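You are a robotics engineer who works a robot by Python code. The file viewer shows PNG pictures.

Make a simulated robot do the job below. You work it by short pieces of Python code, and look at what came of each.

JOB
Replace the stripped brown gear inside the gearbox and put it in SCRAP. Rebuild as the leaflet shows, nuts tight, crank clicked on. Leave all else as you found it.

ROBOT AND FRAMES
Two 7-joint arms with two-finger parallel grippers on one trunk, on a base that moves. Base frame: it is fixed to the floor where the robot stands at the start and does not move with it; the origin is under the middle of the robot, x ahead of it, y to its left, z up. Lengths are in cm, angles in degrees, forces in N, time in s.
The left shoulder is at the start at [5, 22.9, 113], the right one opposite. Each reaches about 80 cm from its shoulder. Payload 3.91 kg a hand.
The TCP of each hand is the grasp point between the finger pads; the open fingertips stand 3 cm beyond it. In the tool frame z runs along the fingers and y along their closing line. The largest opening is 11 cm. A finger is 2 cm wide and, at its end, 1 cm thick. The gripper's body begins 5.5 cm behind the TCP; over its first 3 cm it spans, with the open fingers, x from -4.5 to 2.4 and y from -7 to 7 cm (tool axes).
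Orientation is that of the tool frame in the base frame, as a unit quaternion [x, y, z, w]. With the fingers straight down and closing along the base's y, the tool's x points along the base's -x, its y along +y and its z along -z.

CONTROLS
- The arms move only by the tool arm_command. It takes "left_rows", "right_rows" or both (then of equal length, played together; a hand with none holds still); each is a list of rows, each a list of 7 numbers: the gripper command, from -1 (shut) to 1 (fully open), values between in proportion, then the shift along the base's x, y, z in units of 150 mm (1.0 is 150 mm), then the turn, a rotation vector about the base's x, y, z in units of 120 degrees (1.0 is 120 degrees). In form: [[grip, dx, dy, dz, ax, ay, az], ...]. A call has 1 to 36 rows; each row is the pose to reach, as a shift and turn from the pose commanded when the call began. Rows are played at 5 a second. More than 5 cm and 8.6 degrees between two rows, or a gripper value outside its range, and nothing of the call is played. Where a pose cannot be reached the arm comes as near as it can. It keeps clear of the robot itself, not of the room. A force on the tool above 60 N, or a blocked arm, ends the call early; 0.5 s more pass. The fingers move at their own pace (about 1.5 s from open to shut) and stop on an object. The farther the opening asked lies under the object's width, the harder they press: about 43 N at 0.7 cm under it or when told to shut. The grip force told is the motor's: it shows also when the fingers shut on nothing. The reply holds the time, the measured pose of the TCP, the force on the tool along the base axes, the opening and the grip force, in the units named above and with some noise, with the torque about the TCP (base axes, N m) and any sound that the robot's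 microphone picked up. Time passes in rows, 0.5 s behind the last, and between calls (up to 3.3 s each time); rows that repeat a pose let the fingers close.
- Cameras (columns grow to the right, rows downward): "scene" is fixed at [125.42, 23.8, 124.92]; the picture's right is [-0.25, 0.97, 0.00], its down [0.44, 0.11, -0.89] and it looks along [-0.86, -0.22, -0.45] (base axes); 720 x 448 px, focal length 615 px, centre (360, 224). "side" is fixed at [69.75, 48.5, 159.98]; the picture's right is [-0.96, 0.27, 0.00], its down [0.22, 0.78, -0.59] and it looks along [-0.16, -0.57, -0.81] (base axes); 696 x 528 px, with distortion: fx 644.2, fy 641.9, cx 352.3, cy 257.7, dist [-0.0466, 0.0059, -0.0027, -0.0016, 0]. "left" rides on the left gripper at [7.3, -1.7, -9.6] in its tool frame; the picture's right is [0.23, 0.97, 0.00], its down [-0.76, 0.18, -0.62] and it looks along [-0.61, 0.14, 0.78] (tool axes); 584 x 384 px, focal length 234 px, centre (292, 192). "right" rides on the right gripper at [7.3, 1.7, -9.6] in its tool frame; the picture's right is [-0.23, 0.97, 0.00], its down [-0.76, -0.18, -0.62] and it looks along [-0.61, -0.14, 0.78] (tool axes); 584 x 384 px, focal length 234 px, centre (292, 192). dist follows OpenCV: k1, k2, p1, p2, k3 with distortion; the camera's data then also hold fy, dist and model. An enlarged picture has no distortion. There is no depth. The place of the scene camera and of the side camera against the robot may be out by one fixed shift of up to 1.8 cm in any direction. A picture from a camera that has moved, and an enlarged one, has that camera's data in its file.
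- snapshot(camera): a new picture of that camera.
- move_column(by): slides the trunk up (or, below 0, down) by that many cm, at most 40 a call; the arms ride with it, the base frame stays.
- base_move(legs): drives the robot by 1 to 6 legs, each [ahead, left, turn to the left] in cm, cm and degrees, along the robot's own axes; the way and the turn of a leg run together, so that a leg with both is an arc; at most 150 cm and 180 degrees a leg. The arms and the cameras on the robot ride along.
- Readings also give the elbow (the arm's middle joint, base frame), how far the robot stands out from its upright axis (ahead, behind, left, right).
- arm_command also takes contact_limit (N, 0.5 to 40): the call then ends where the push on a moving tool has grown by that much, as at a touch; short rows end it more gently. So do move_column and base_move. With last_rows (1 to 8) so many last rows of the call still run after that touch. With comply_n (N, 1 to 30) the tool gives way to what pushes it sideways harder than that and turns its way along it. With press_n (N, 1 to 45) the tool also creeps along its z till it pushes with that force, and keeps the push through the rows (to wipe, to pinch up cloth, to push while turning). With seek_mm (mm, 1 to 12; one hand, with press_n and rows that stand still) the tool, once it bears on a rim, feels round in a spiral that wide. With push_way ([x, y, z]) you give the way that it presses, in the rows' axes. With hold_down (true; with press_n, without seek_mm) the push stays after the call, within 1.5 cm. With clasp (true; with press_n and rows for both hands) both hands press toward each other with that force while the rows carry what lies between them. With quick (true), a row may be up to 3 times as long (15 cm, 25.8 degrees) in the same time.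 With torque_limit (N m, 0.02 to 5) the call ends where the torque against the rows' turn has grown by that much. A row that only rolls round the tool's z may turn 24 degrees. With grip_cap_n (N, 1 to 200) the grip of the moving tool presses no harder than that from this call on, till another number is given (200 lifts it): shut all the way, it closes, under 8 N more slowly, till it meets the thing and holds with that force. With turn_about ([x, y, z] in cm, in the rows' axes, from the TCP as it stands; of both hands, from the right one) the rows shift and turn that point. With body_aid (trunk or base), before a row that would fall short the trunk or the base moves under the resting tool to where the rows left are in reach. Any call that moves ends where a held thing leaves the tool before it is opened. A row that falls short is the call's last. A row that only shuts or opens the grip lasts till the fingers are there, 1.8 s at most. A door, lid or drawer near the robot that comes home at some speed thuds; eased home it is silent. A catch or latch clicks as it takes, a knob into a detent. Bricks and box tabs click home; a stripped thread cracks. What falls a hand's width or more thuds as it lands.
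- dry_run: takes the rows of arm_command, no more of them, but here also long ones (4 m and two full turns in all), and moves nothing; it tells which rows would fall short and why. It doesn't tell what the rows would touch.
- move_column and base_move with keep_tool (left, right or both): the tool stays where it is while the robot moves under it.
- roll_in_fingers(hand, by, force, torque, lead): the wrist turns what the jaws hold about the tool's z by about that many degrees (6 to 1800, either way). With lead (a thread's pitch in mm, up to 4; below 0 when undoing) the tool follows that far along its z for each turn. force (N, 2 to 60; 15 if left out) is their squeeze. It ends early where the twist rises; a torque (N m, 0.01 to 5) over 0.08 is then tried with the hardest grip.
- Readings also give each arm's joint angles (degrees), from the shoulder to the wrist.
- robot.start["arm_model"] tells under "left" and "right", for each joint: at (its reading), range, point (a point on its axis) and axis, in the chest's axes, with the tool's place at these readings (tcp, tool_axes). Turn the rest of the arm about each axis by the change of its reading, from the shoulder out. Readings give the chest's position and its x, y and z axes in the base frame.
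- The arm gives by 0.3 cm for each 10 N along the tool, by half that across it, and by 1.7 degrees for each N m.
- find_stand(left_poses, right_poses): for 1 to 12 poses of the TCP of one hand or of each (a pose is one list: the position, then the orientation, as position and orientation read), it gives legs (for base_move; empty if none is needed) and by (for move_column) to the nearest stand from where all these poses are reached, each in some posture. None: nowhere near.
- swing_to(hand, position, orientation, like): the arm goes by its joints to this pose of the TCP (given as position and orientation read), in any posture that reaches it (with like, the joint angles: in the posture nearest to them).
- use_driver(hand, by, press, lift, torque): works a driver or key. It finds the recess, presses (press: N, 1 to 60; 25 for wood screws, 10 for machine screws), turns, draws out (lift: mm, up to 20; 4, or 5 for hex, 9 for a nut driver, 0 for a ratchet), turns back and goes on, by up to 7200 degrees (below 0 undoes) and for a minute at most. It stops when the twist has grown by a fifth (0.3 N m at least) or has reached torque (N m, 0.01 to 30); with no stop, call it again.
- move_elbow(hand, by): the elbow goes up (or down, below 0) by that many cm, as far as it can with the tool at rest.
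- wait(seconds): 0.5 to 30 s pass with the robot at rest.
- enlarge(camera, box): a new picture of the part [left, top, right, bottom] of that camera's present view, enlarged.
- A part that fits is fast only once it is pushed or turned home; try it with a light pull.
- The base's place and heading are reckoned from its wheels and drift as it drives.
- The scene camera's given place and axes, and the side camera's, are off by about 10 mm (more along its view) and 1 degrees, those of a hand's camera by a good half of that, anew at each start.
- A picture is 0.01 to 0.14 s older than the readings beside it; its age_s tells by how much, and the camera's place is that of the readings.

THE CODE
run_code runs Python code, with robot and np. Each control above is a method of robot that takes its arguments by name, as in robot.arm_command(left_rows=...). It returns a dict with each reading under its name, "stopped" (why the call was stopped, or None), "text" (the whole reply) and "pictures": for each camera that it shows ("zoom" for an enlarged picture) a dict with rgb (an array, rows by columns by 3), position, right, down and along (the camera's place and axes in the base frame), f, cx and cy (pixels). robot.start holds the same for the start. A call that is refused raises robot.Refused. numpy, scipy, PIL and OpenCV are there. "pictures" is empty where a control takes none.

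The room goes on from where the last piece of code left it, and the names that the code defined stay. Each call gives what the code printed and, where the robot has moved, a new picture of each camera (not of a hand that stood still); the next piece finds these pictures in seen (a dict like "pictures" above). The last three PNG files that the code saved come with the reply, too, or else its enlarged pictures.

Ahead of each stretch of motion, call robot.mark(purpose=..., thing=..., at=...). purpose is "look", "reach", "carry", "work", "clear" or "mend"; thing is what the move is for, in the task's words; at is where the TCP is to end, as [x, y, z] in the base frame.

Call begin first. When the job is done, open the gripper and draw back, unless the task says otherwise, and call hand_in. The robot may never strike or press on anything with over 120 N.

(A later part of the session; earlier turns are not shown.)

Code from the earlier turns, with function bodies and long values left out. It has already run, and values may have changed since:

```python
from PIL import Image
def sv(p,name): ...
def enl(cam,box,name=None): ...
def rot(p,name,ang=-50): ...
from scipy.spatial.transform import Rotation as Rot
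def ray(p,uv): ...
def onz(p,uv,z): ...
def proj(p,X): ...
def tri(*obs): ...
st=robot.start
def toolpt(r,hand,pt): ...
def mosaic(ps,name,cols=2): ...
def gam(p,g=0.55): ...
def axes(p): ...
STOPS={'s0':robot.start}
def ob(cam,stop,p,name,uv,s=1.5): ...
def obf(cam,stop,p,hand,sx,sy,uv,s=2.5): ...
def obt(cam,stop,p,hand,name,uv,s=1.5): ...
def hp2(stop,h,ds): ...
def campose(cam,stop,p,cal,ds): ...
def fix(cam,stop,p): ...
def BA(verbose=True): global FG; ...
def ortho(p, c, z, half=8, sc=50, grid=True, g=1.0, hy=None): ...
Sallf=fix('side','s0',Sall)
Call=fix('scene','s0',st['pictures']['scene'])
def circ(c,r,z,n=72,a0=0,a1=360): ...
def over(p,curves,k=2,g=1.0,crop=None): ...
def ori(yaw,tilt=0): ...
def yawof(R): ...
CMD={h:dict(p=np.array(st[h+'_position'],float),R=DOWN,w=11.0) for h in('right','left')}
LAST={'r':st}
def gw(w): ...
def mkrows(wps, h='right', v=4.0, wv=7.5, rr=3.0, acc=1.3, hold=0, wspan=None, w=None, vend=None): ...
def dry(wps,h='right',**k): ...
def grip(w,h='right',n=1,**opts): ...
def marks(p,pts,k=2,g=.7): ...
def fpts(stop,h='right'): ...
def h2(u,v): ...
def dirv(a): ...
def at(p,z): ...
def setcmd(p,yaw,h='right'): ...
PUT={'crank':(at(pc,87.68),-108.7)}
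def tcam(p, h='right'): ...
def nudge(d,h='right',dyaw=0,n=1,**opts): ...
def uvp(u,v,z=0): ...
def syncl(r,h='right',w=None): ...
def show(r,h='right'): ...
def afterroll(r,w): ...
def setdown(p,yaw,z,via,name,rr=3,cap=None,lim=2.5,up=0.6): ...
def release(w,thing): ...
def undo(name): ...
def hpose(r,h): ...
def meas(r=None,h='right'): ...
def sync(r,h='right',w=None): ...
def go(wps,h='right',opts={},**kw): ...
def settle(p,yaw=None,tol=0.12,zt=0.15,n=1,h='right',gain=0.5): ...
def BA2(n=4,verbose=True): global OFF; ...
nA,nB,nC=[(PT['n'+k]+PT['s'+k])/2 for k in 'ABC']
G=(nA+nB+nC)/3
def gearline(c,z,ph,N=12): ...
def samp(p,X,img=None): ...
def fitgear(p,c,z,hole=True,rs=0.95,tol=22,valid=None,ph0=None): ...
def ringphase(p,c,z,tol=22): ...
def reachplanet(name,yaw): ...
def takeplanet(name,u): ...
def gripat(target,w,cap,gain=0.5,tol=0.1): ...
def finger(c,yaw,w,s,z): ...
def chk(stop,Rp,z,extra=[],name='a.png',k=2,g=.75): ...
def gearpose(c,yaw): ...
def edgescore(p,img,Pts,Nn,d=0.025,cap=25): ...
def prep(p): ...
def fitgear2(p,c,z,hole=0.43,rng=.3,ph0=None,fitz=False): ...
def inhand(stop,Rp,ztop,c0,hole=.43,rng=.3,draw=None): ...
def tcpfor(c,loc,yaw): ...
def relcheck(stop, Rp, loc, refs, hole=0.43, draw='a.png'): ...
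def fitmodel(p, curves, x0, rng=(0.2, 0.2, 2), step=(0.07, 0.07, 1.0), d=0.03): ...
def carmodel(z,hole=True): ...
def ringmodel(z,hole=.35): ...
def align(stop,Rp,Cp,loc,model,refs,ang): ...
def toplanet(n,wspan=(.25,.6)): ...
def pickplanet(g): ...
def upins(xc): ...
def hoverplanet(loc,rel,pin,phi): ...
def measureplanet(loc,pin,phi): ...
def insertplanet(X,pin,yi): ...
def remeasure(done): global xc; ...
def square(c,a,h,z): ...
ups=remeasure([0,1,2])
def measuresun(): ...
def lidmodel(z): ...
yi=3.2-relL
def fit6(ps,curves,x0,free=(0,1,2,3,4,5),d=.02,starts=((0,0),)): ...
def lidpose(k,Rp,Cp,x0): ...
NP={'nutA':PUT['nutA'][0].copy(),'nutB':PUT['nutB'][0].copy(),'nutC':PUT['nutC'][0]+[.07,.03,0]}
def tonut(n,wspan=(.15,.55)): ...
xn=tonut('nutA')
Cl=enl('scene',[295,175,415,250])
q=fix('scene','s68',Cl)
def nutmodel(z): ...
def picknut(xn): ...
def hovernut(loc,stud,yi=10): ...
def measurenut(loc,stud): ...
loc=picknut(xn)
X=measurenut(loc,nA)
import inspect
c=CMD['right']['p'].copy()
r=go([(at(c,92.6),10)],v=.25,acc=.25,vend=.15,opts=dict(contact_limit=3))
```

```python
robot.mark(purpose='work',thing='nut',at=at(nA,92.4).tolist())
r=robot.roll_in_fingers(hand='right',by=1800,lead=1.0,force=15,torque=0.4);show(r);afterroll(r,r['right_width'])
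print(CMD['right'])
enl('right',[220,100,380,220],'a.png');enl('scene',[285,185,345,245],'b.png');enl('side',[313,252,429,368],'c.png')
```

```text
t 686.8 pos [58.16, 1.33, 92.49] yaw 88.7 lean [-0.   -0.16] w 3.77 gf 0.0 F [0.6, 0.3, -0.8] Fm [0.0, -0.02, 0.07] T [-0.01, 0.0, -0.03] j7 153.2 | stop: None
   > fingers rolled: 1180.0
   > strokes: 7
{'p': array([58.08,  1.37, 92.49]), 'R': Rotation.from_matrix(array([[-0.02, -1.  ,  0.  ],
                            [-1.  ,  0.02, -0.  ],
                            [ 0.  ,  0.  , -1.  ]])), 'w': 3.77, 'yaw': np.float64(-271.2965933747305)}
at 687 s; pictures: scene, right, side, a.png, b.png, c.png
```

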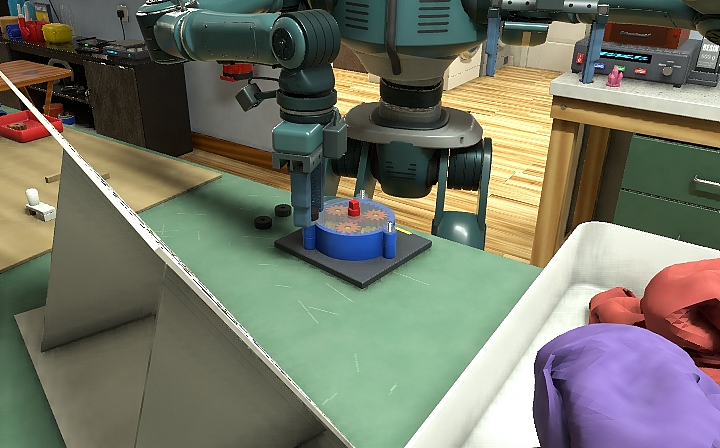

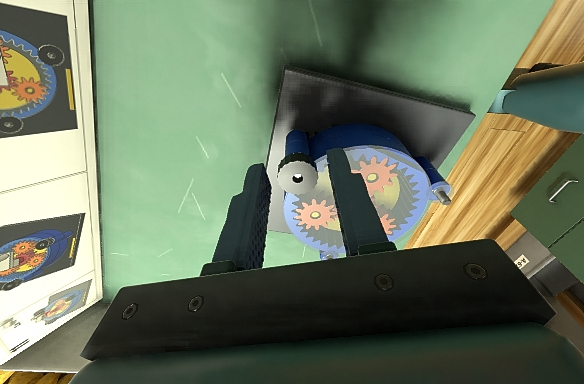

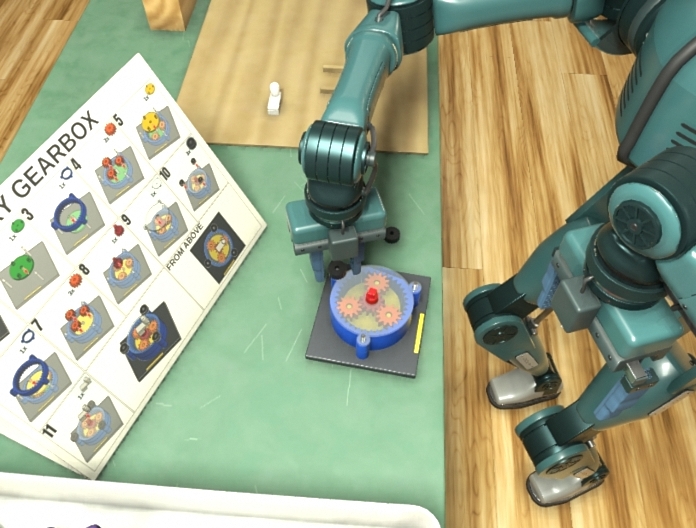

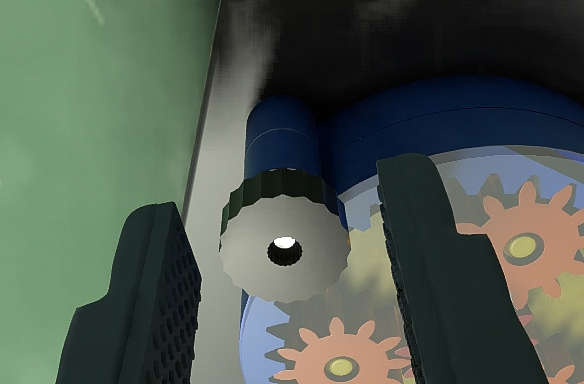

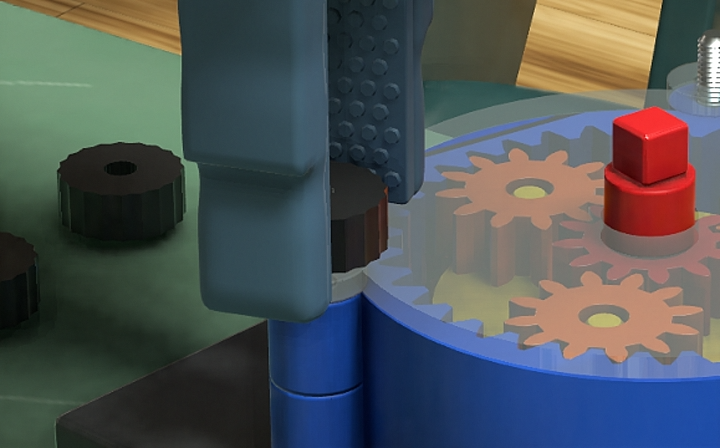

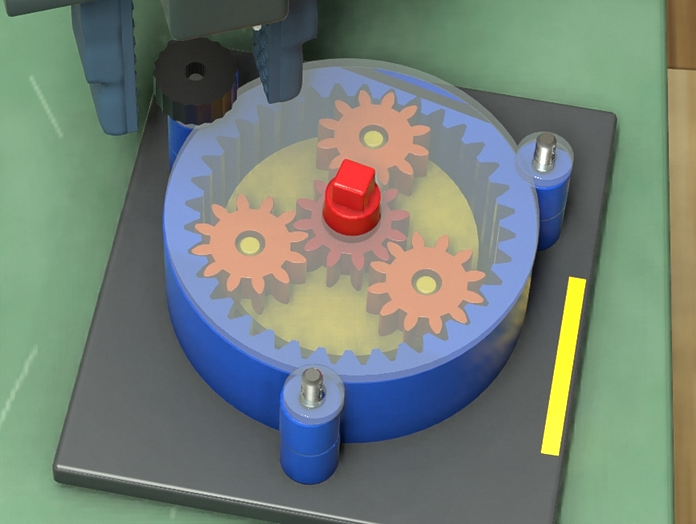

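```python
robot.mark(purpose='work',thing='nut',at=at(nA,92.35).tolist())
r=robot.roll_in_fingers(hand='right',by=900,lead=1.0,force=15,torque=0.4);show(r);afterroll(r,r['right_width'])
print(CMD['right'])
enl('right',[220,100,380,220],'a.png');enl('scene',[285,185,345,245],'b.png');enl('side',[313,252,429,368],'c.png')
```

```text
t 754.0 pos [58.14, 1.29, 92.23] yaw 153.2 lean [-0.45  0.11] w 3.75 gf 0.1 F [0.3, 0.3, -0.1] Fm [-0.29, 0.03, 0.0] T [0.04, 0.0, -0.02] j7 88.8 | stop: the twist at the wrist rose to the torque asked for
   > fingers rolled: 651.0
   > strokes: 7
{'p': array([58.06,  1.33, 92.23]), 'R': Rotation.from_matrix(array([[ 0.89, -0.45,  0.  ],
                            [-0.45, -0.89, -0.  ],
                            [ 0.  ,  0.  , -1.  ]])), 'w': 3.75, 'yaw': np.float64(-206.8217302825828)}
at 754 s; pictures: scene, right, side, a.png, b.png, c.png
```

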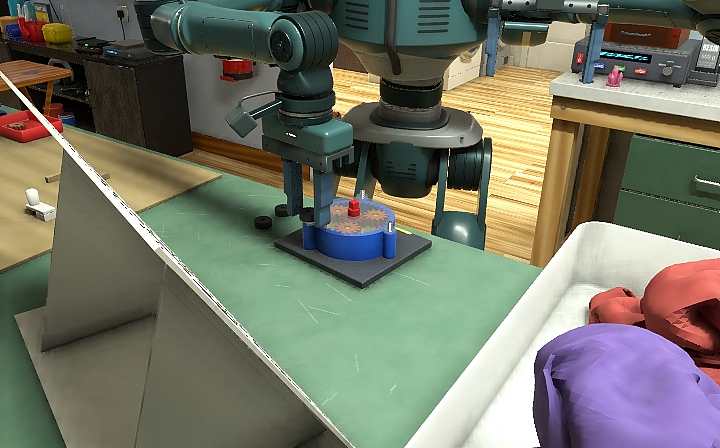

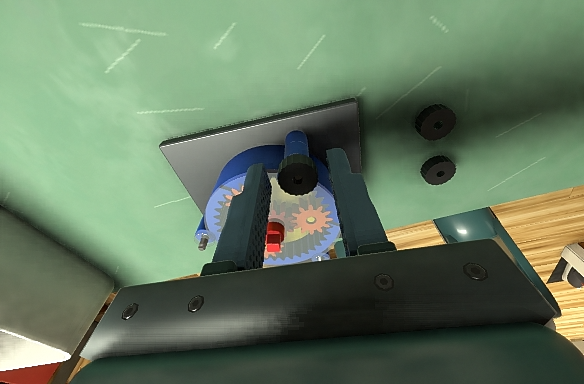

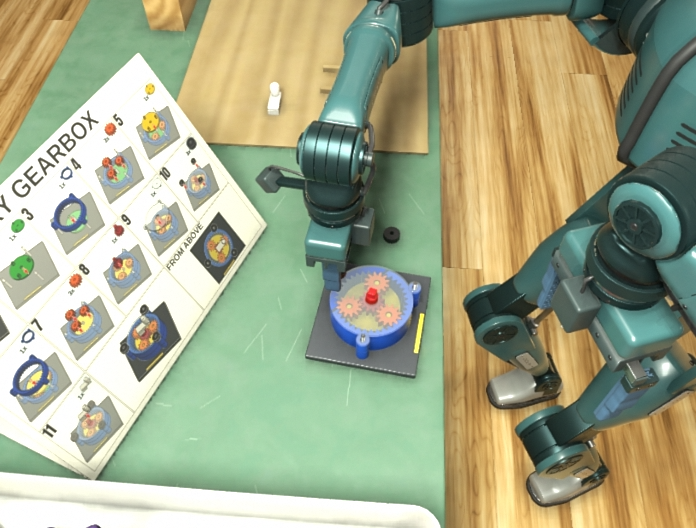

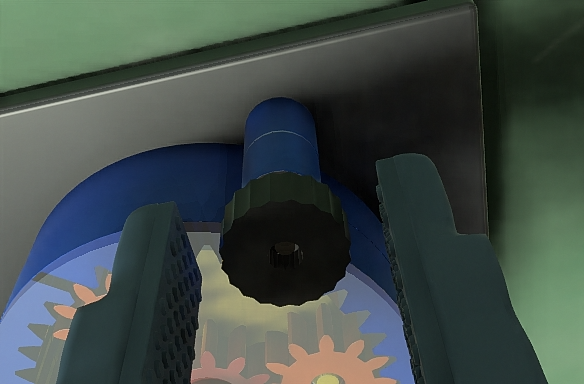

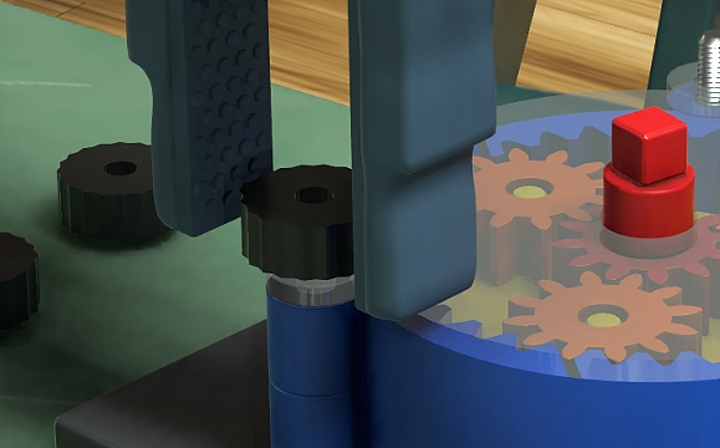

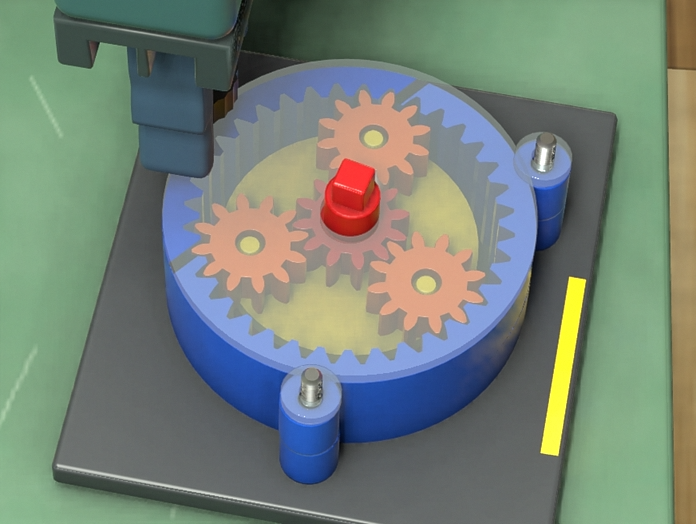

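```python
k='p%d'%len(STOPS);STOPS[k]=r
Cp=enl('scene',[285,190,345,240]);pc_=fix('scene',k,Cp)
for z in (90.27,90.37,90.47,90.57):
    x2,s2,cv2_=fitmodel(pc_,nutmodel(z),(nA[0],nA[1],0),rng=(.0,.0,0));print(z,x2,s2)
Image.fromarray(over(pc_,[circ(nA,1.21,90.37),circ(nA,.31,90.37),circ(nA,1.21,89.12)],k=1,g=.7)).save('a.png')
s0=st['pictures']['scene']['rgb'];s1=robot.snapshot(camera='scene')['pictures']['scene']['rgb']
im=np.concatenate([s0[185:260,285:405],s1[185:260,285:405]],0)
Image.fromarray(im).resize((120*7,150*7),Image.BICUBIC).save('b.png')
print(nutmodel(90.37), NP)
```

```text
90.27 [58.03  1.22  4.1 ] 0.55
90.37 [58.22  1.28 -0.39] 0.54
90.47 [58.42  1.36 -4.78] 0.55
90.57 [58.17  1.22  0.19] 0.15
[(0, 0, 1.21, 90.37), (0, 0, 0.31, 90.37)] {'nutA': array([56.59, -8.96, 87.34]), 'nutB': array([47.84, -6.31, 87.32]), 'nutC': array([52.35, -7.55, 87.34])}
at 754 s; pictures: a.png, b.png
```

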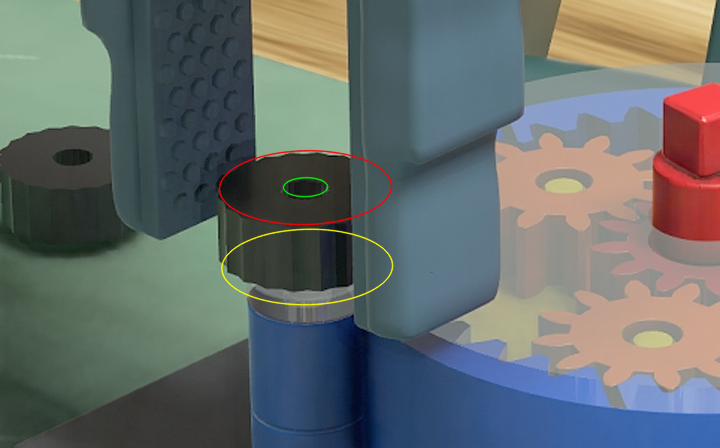

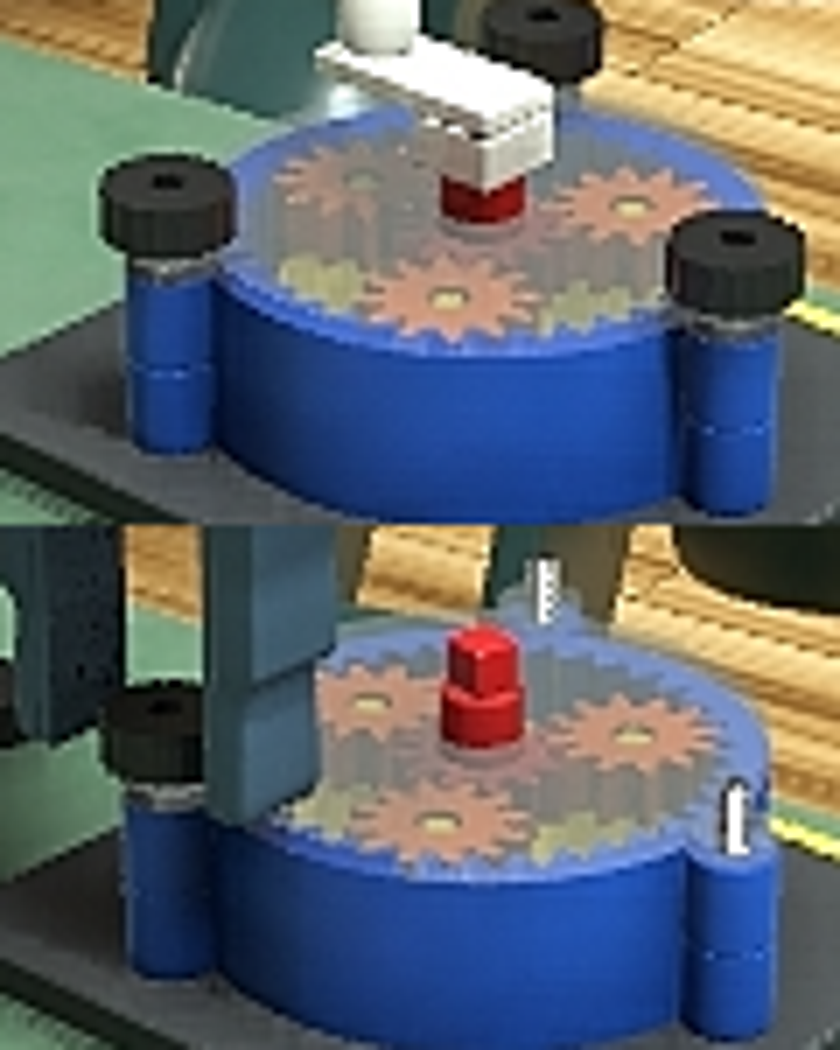

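```python
src=inspect.getsource(mkrows).replace("rv=(ori(q[3])*c['R'].inv()).as_rotvec(degrees=True)","rv=(ori(q[3])*c['R'].inv()).as_rotvec(degrees=True) if abs(q[3]-c['yaw'])<150 else np.array([0,0,q[3]-c['yaw']])")
exec(src)
p0=NP['nutC'];y0=CMD['right']['yaw'];c=CMD['right']['p'].copy()
wps=[(at(c,96),y0),(at(p0,95),-25),(at(p0,88.8),-18.7)]
rows,q,w1=mkrows(wps,rr=[1.6,2.4],vend=.6,w=3.7,wv=8.2,hold=1);print(len(rows));print(np.round(np.array(rows)*[1,15,15,15,120,120,120],1))
if len(rows)<=36: dry(wps,rr=[1.6,2.4],vend=.6,w=3.7,wv=8.2,hold=1)
```

```text
29
[[ -0.3   0.    0.    1.3   0.    0.    0. ]
 [ -0.3  -0.1  -0.2   3.    0.    0.    3.2]
 [ -0.3  -0.3  -0.5   3.5   0.    0.   11.1]
 [ -0.3  -0.6  -0.9   3.6   0.    0.   19.3]
 [ -0.3  -0.9  -1.3   3.6   0.    0.   27.5]
 [ -0.3  -1.1  -1.7   3.6   0.    0.   35.6]
 [ -0.3  -1.4  -2.1   3.5   0.    0.   43.8]
 [ -0.3  -1.6  -2.5   3.5   0.    0.   52. ]
 [ -0.3  -1.9  -2.9   3.4   0.    0.   60.1]
 [ -0.3  -2.1  -3.3   3.4   0.    0.   68.3]
 [ -0.3  -2.4  -3.7   3.3   0.    0.   76.5]
 [ -0.3  -2.7  -4.1   3.3   0.    0.   84.6]
 [ -0.3  -2.9  -4.5   3.3   0.    0.   92.8]
 [ -0.3  -3.2  -4.9   3.2   0.    0.  101. ]
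 [ -0.3  -3.4  -5.3   3.2   0.    0.  109.2]
 [ -0.3  -3.7  -5.7   3.1   0.    0.  117.3]
 [ -0.3  -3.9  -6.1   3.1   0.    0.  125.5]
 [ -0.3  -4.2  -6.5   3.    0.    0.  133.7]
 [ -0.3  -4.5  -6.9   3.    0.    0.  141.8]
 [ -0.3  -4.7  -7.3   2.9   0.    0.  150. ]
 [ -0.3  -5.   -7.7   2.8   0.    0.  158.2]
 [ -0.3  -5.2  -8.1   2.5   0.    0.  166.3]
 [ -0.3  -5.4  -8.4   2.1   0.    0.  173.7]
 [ -0.3  -5.6  -8.7   1.5   0.    0.  179.8]
 [ -0.3  -5.7  -8.9   0.2   0.    0.  184.5]
 [ -0.3  -5.7  -8.9  -1.6   0.    0.  186.3]
 [ -0.3  -5.7  -8.9  -2.8   0.    0.  187.5]
 [ -0.3  -5.7  -8.9  -3.4   0.    0.  188.1]
 [ -0.3  -5.7  -8.9  -3.4   0.    0.  188.1]]
29 every row is in reach
at 754 s; pictures: scene, side
```

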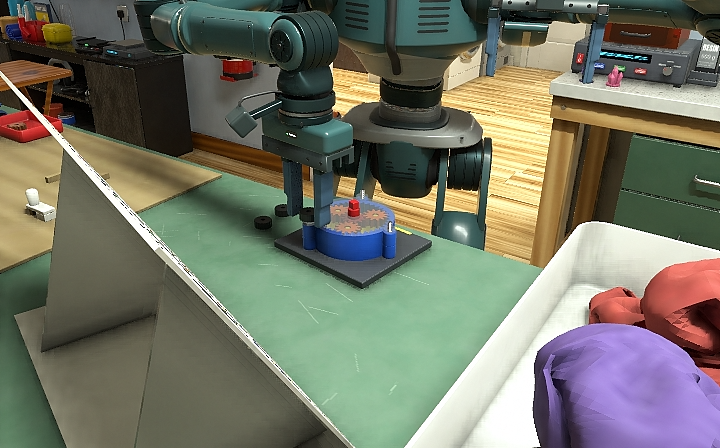

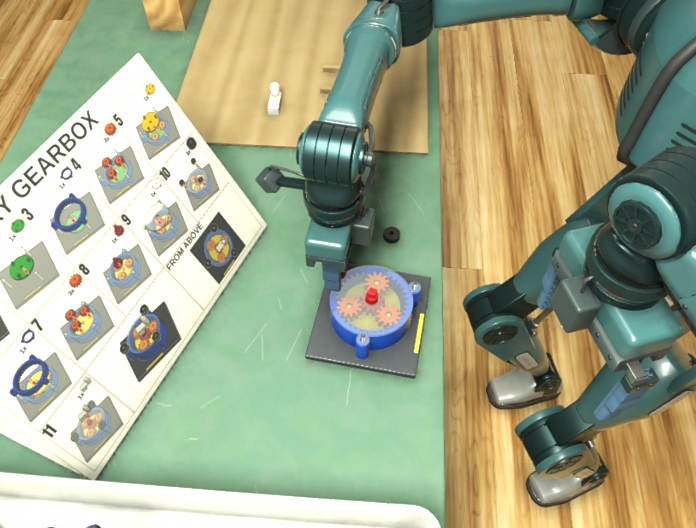

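```python
def tonut2(n,yp=-18.7,zl=96):
    p0=NP[n];y0=CMD['right']['yaw'];c=CMD['right']['p'].copy()
    robot.mark(purpose='reach',thing='nut',at=at(p0,87.3).tolist())
    ym=yp+(y0-yp)*0.035
    r=go([(at(c,zl),y0),(at(p0,95),ym),(at(p0,88.8),yp)],rr=[1.6,2.4],vend=.6,w=3.7,wv=8.2,hold=1,opts=dict(grip_cap_n=200))
    k='p%d'%len(STOPS);STOPS[k]=r;Rp=enl('right',[240,110,360,200]);p=fix('right',k,Rp)
    x,s,cv=fitmodel(p,nutmodel(85.22),(p0[0],p0[1],0),rng=(.28,.28,0));print(x,s,at(x,0)-at(meas(),0))
    Image.fromarray(over(p,cv,k=1,g=.55)).save('a.png');return x
xn=tonut2('nutC')
```

```text
t 760.3 pos [52.53, -7.63, 88.8] yaw -18.8 lean [ 0.34 -0.06] w 3.75 gf 0.0 F [0.3, 0.9, -0.6] Fm None T [-0.03, 0.02, 0.0] j7 -94.6 | stop: None
   target [ 52.35  -7.55  88.8  -18.7 ] err [ 0.1  -0.04 -0.  ] rows 29
[52.51 -7.52  0.63] 0.6 [0.06 0.07 0.  ]
at 760 s; pictures: scene, right, side, a.png
```

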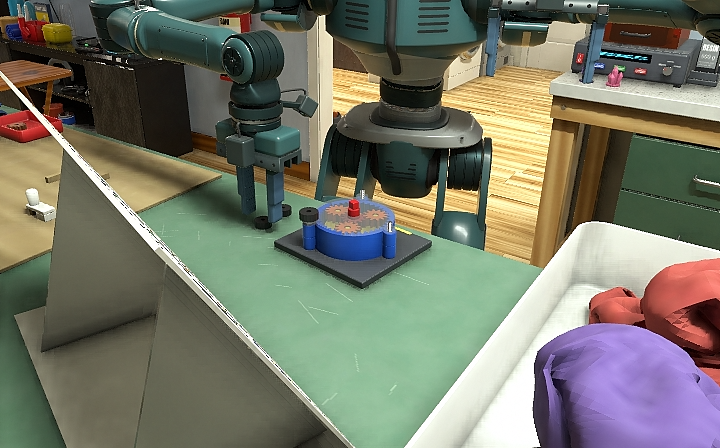

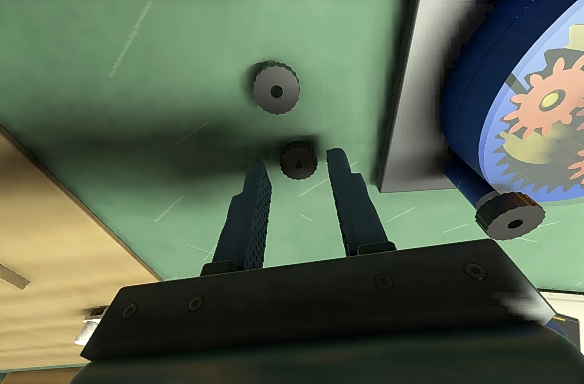

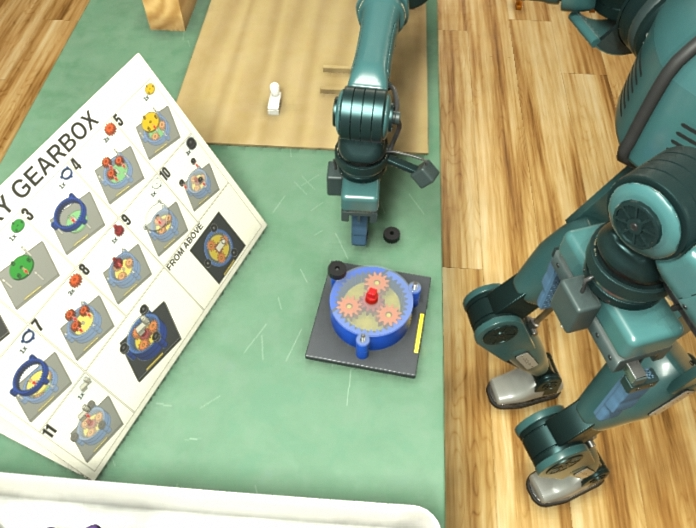

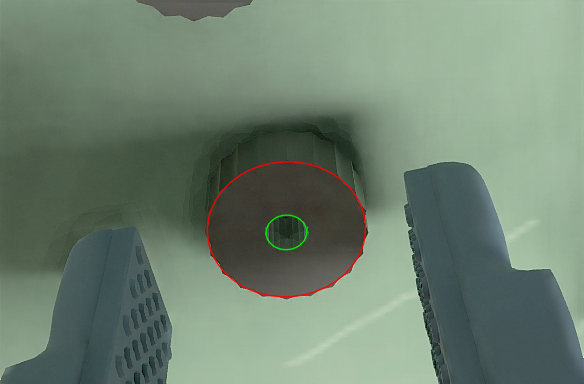

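```python
loc=picknut(xn)
tp=tcpfor(nC,loc,10);c=CMD['right']['p'].copy()
rows,_,_=mkrows([(at(c,96),-18.7),(at(tp,97),10),(at(tp,93.75),10)],rr=[3,1.5],vend=.5,hold=2)
d=robot.dry_run(right_rows=rows);print(d['text'])
assert 'every row is in reach' in d['text']
hovernut(loc,nC)
X=measurenut(loc,nC)
```

```text
t 761.5 pos [52.64, -7.44, 87.41] yaw -18.8 lean [ 0.34 -0.06] w 3.75 gf 0.1 F [-0.3, -0.4, -0.3] Fm None T [0.01, -0.03, 0.02] j7 -94.9 | stop: None
   target [ 52.41  -7.53  87.3  -18.7 ] err [0.15 0.13 0.11] rows 4
t 762.4 pos [52.64, -7.45, 87.39] yaw -18.8 lean [ 0.34 -0.06] w 2.41 gf 10.8 F [-0.2, 0.1, -0.5] Fm [-0.25, 0.12, 0.17] T [0.02, 0.02, -0.01] j7 -94.9 | stop: None
in hand [ 0.03 -0.02  2.15] 0.64
every row is in reach
t 765.5 pos [57.52, 11.76, 93.64] yaw 9.8 lean [0.33 0.14] w 2.41 gf 16.8 F [-0.1, 0.0, -0.2] Fm [-0.02, 0.19, -0.19] T [-0.03, 0.0, 0.0] j7 -125.1 | stop: None
   target [57.57 11.66 93.75 10.  ] err [-0.13  0.14 -0.11] rows 15
ref [-0.07  0.25  0.  ] 0.38 hand [57.44 11.79  1.86] 0.75 scene [57.1  11.52  0.99] 0.75 
 stereo [57.4  11.56 91.63] [0.02, 0.02] assumed z 91.49 OFF [-0.14 -0.1 ]
at 766 s; pictures: scene, right, side, a.png, b.png
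```

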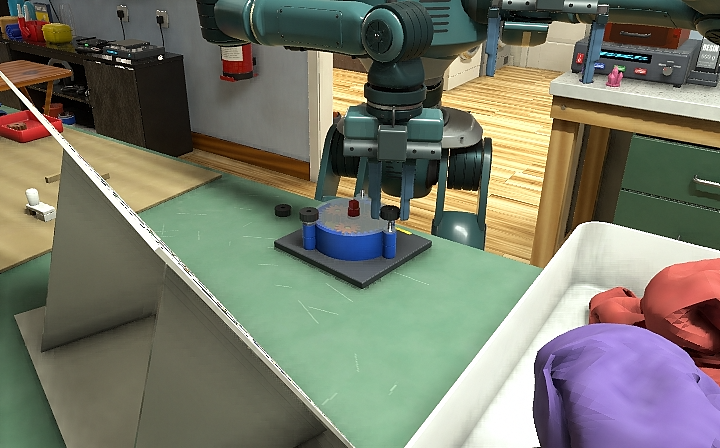

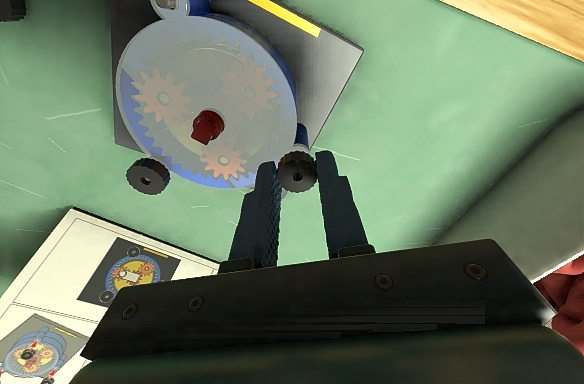

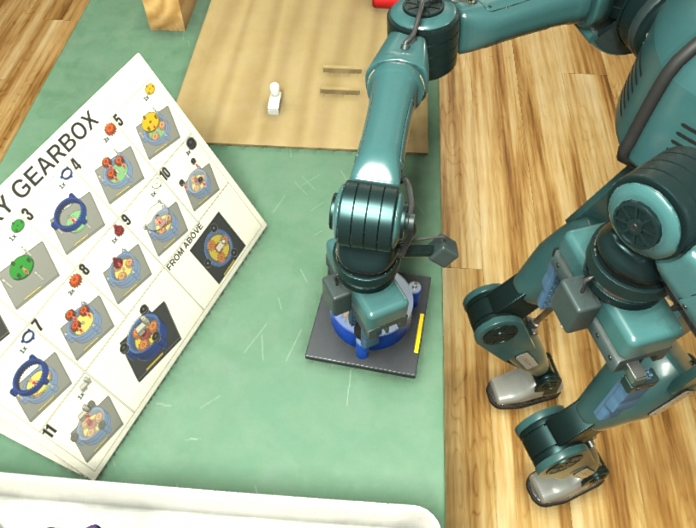

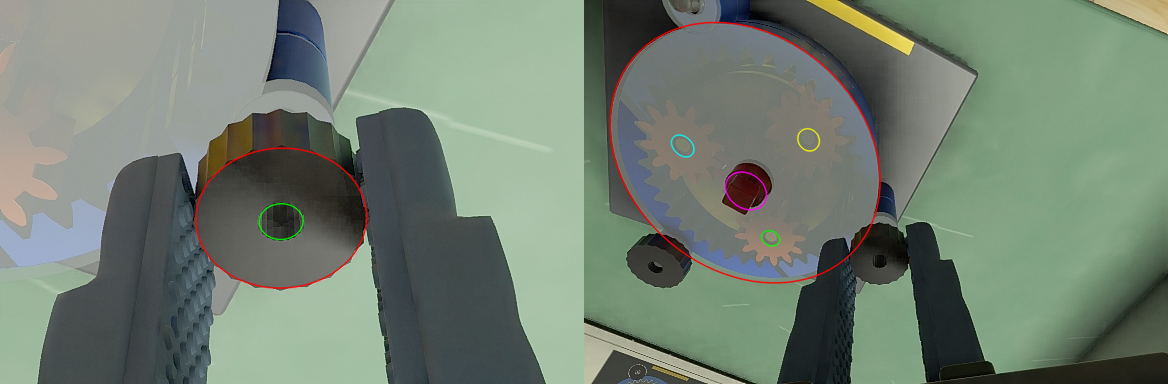

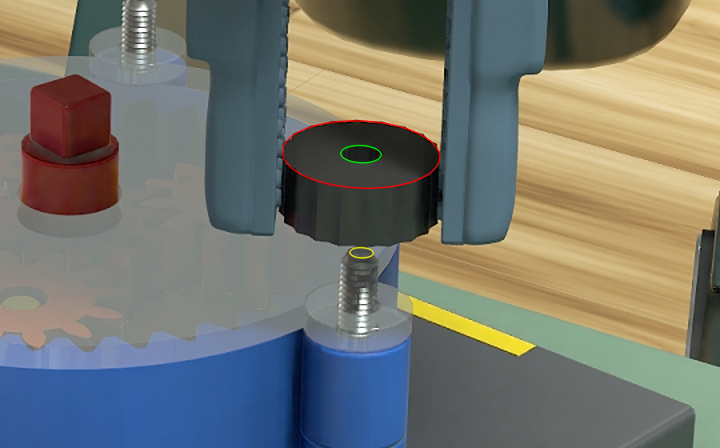

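```python
c=CMD['right']['p'].copy();t=c+np.array([.06,.03,0])
robot.mark(purpose='carry',thing='nut',at=at(t,92.85).tolist())
r=go([(at(t,93.4),10),(at(t,92.65),10)],rr=.1,v=.25,acc=.25,vend=.15,opts=dict(contact_limit=3))
enl('right',[220,100,380,220],'a.png');enl('scene',[360,195,420,255],'b.png');print(CMD['right']['p'])
```

```text
t 767.2 pos [57.6, 11.64, 92.83] yaw 9.8 lean [0.33 0.14] w 2.41 gf 15.7 F [-1.2, -0.7, -0.9] Fm None T [0.02, -0.01, 0.02] j7 -125.4 | stop: stopped in row 5 (right hand): the force on the tool changed by as much as was asked; the commanded pose now lies on the row's line, as far along as the tool got
   target [57.58 11.74 92.65 10.  ] err [-0.06 -0.06  0.18] rows 5
[57.52 11.68 92.83]
at 767 s; pictures: scene, right, side, a.png, b.png
```

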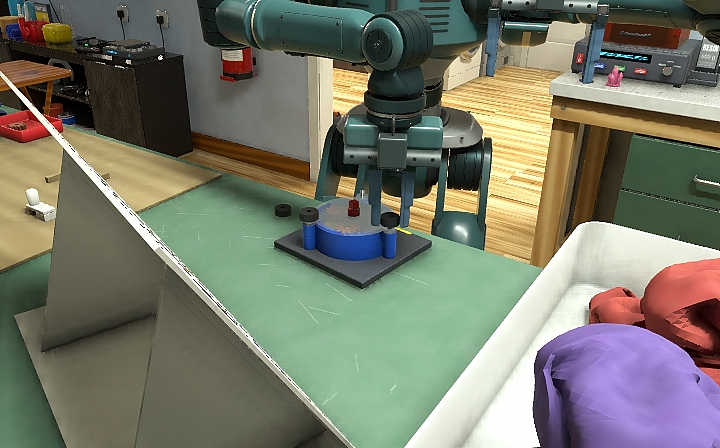

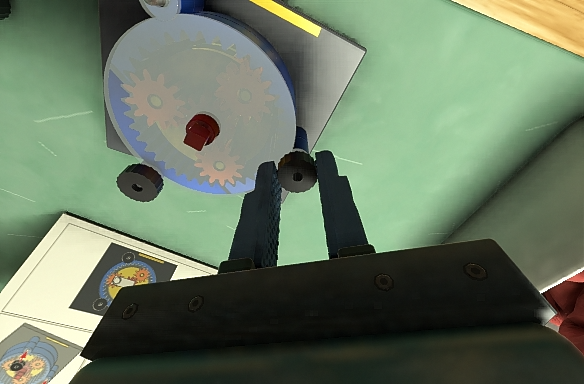

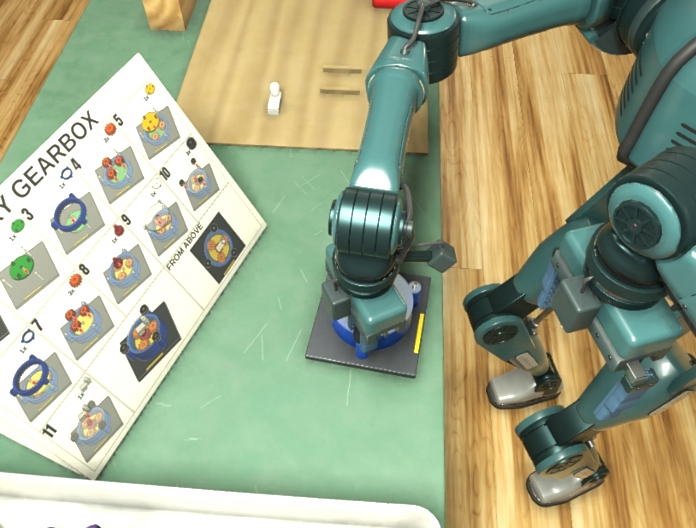

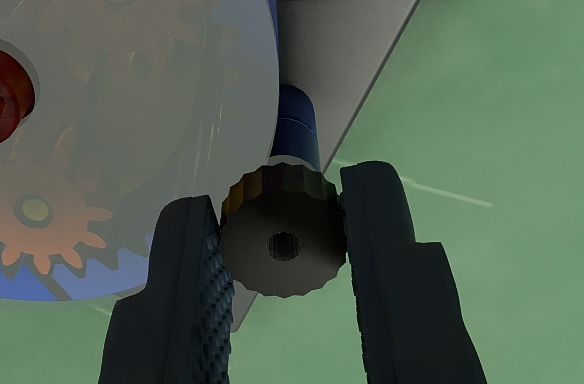

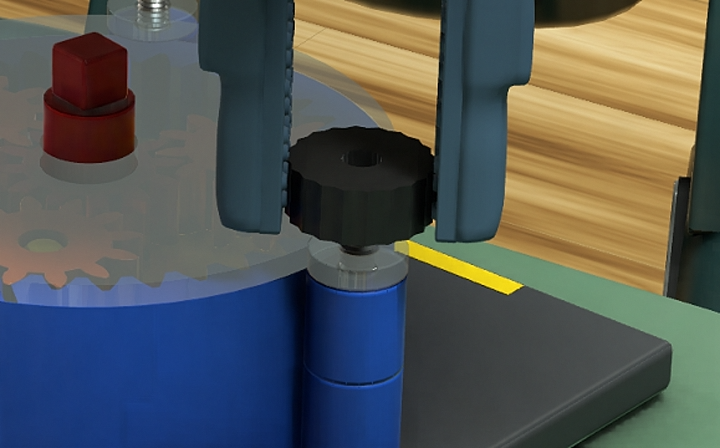

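```python
robot.mark(purpose='work',thing='nut',at=at(nC,92.35).tolist())
r=robot.roll_in_fingers(hand='right',by=1800,lead=1.0,force=15,torque=0.4);show(r);afterroll(r,r['right_width'])
print(CMD['right']['yaw'])
enl('right',[220,100,380,220],'a.png');enl('scene',[360,195,420,255],'b.png')
```

```text
t 827.2 pos [57.53, 11.68, 92.41] yaw 89.1 lean [ 0.73 -0.09] w 3.73 gf 0.0 F [-0.6, -0.4, 0.7] Fm [0.32, 0.09, 0.08] T [0.0, -0.01, -0.02] j7 155.9 | stop: None
   > fingers rolled: 1180.0
   > strokes: 7
-270.89032040312645
at 827 s; pictures: scene, right, side, a.png, b.png
```

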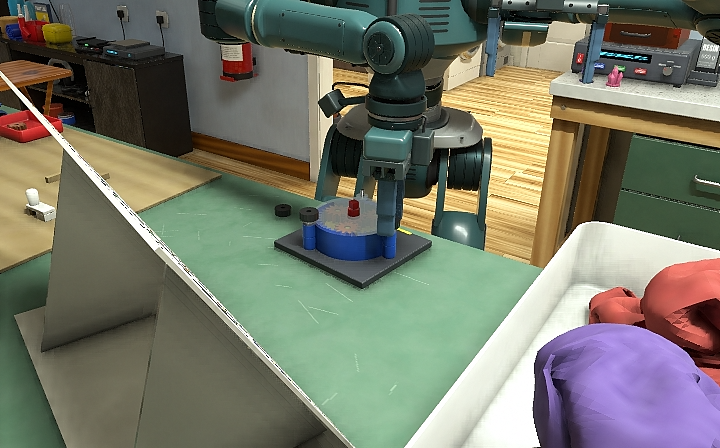

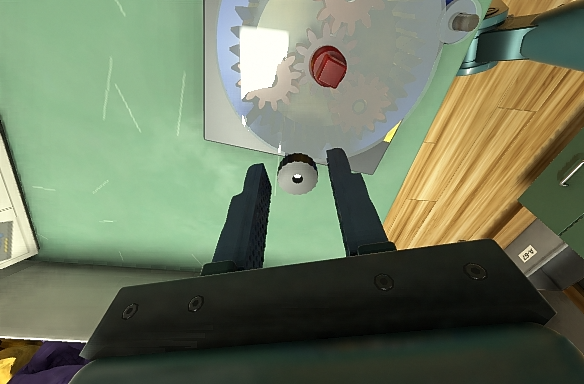

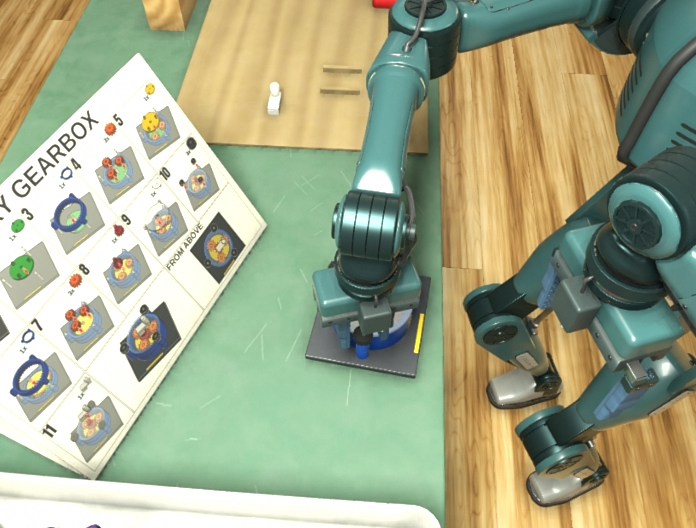

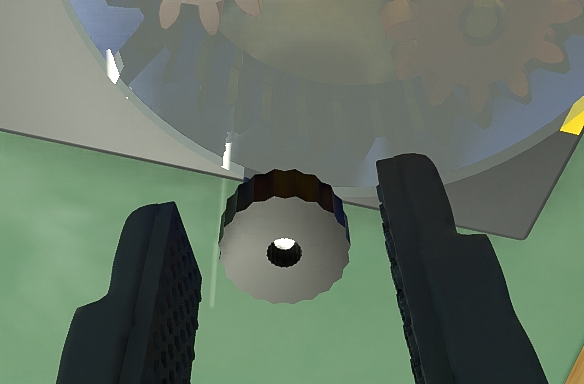

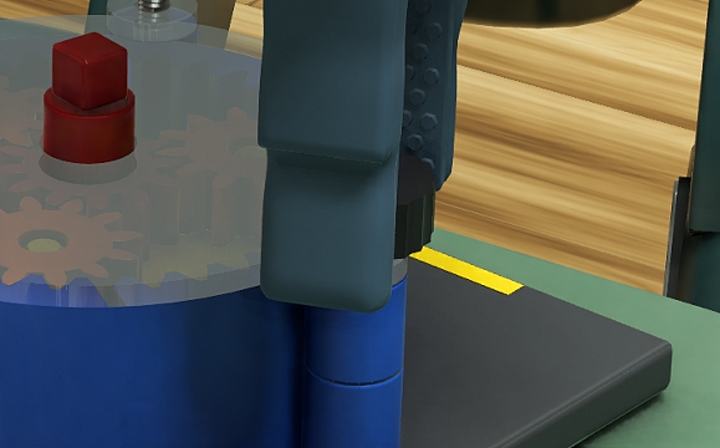

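```python
robot.mark(purpose='work',thing='nut',at=at(nC,92.25).tolist())
r=robot.roll_in_fingers(hand='right',by=900,lead=1.0,force=15,torque=0.4);show(r);afterroll(r,r['right_width'])
print(CMD['right']['yaw'])
enl('right',[220,100,380,220],'a.png');k='p%d'%len(STOPS);STOPS[k]=r
Cp=enl('scene',[360,195,420,255]);pc_=fix('scene',k,Cp)
Image.fromarray(over(pc_,[circ(nC,1.21,90.37),circ(nC,.31,90.37)],k=1,g=.7)).save('b.png')
```

```text
t 879.8 pos [57.65, 11.65, 92.28] yaw -104.4 lean [0.68 0.24] w 3.72 gf 0.1 F [0.2, 0.4, -0.2] Fm [0.08, 0.05, 0.04] T [-0.01, 0.0, 0.0] j7 -10.7 | stop: it turns too hard, or the strokes slip, at about 0.36 N m
   > fingers rolled: 363.0
   > strokes: 6
-104.3828136153663
at 880 s; pictures: scene, right, side, a.png, b.png
```

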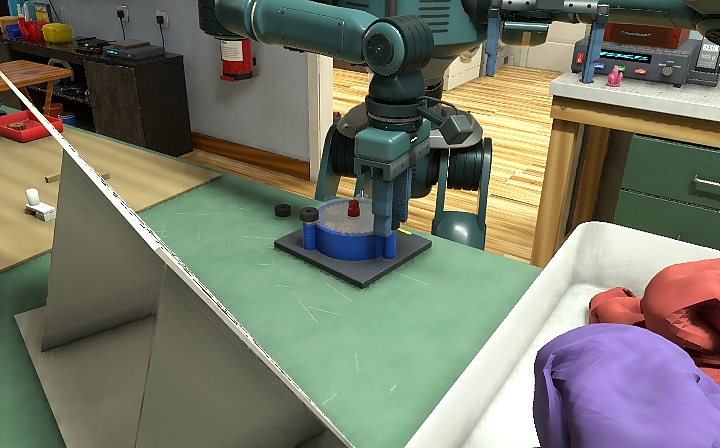

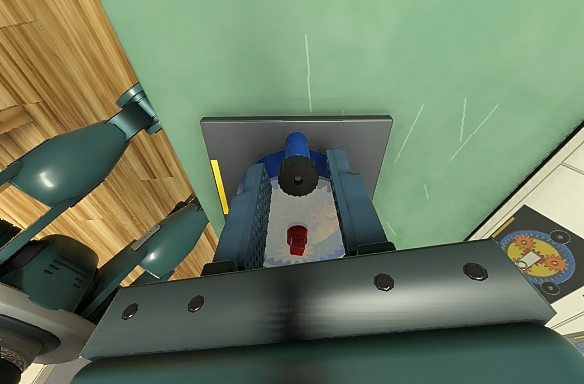

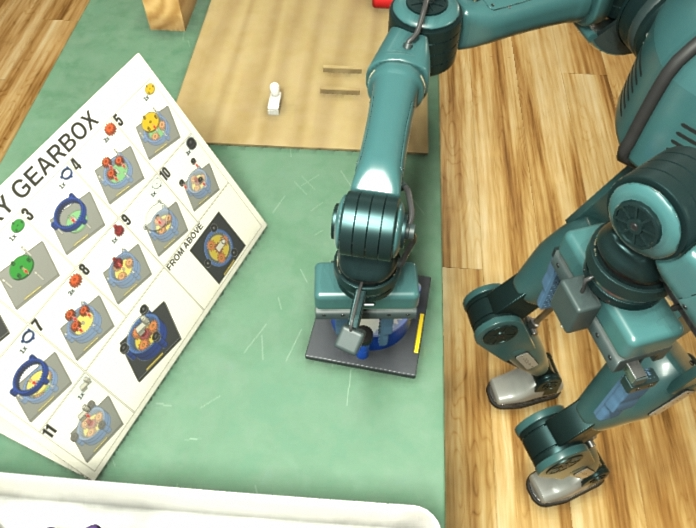

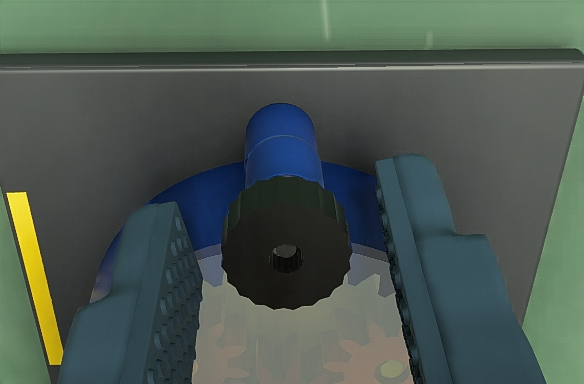

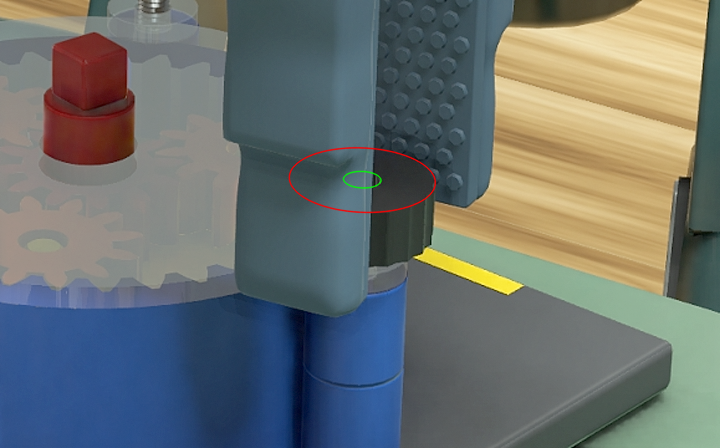

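```python
s0=st['pictures']['scene']['rgb'];s1=robot.snapshot(camera='scene')['pictures']['scene']['rgb']
im=np.concatenate([s0[205:245,375:405],s1[205:245,375:405]],1)
Image.fromarray(im).resize((60*18,40*18),Image.BICUBIC).save('a.png')
for x in (393,395,397):
    print(x,'\n',s0[220:238,x].mean(1).round(),'\n',s1[220:238,x].mean(1).round())
enl('side',[343,325,383,365],'b.png')
s0=st['pictures']['side']['rgb'];s1=robot.snapshot(camera='side')['pictures']['side']['rgb']
im=np.concatenate([s0[322:365,345:381],s1[322:365,345:381]],1)
Image.fromarray(im).resize((72*15,43*15),Image.BICUBIC).save('c.png')
```

```text
393 
 [ 58.  56.  58.  50.  44.  44.  45.  43.  43.  35.  76. 102.  77.  71.  98.  87.  94.  94.] 
 [ 34.  36.  36.  28.  24.  24.  23.  23.  22.  12.  44. 118.  79.  83.  97.  75.  80.  84.]
395 
 [ 58.  57.  63.  38.  42.  42.  42.  41.  39.  26.  91.  70.  70. 104.  88.  93.  96. 100.] 
 [ 34.  34.  31.  32.  34.  33.  31.  32.  30.  15. 100.  77.  79.  81.  86.  94.  95.  99.]
397 
 [ 58.  60.  46.  37.  38.  41.  40.  25.  11. 209.  69.  90.  92.  92.  92.  89.  88.  84.] 
 [ 32.  27.  37.  40.  38.  36.  38.  27.   8. 175.  52.  72.  72.  72.  74.  70.  73.  69.]
at 880 s; pictures: a.png, b.png, c.png
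```

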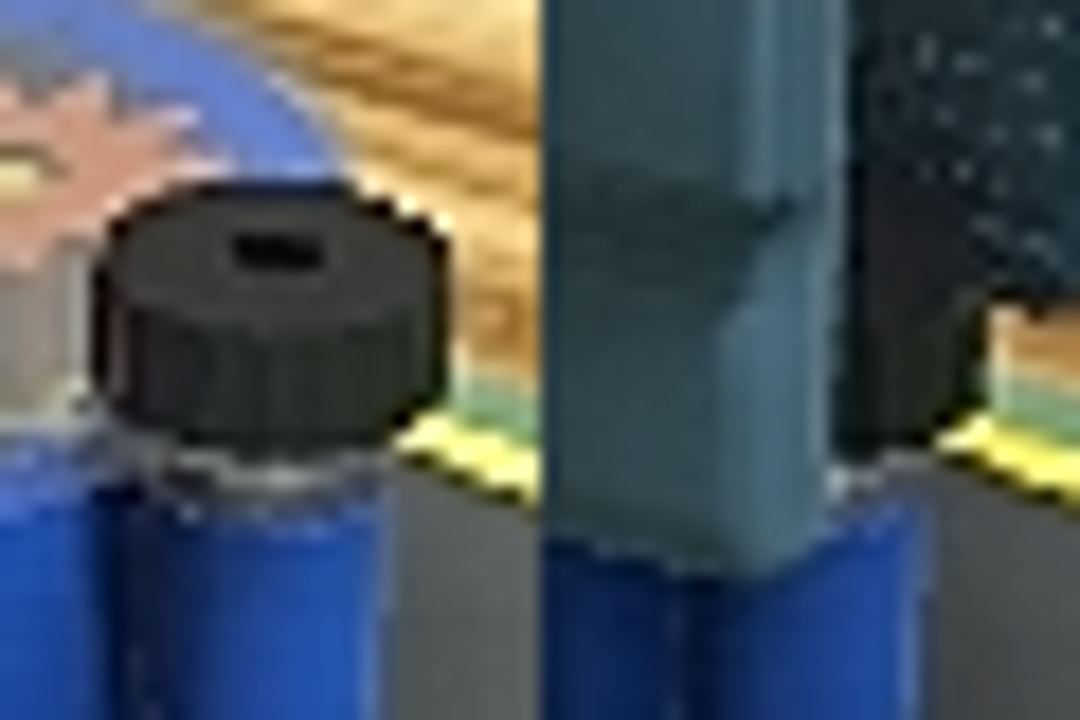

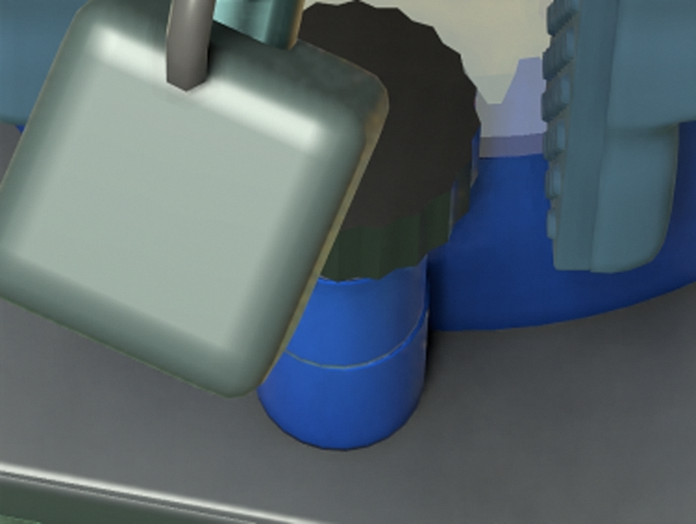

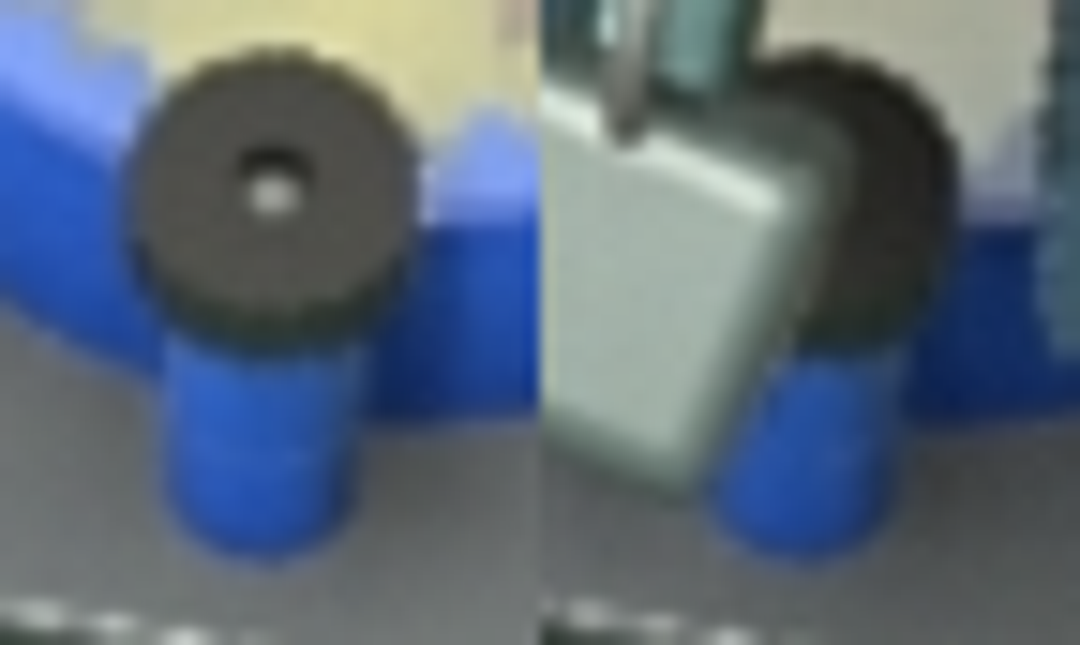

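```python
xn=tonut2('nutB',zl=96.6)
```

```text
t 883.7 pos [47.76, -6.26, 88.72] yaw -19.0 lean [0.  0.7] w 3.72 gf 0.0 F [0.4, 0.1, 0.0] Fm None T [-0.01, 0.01, 0.01] j7 -85.3 | stop: None
   target [ 47.84  -6.31  88.8  -18.7 ] err [-0.16  0.09 -0.08] rows 18
[47.89 -6.21 -1.52] 0.66 [0.21 0.01 0.  ]
at 884 s; pictures: scene, right, side, a.png
```

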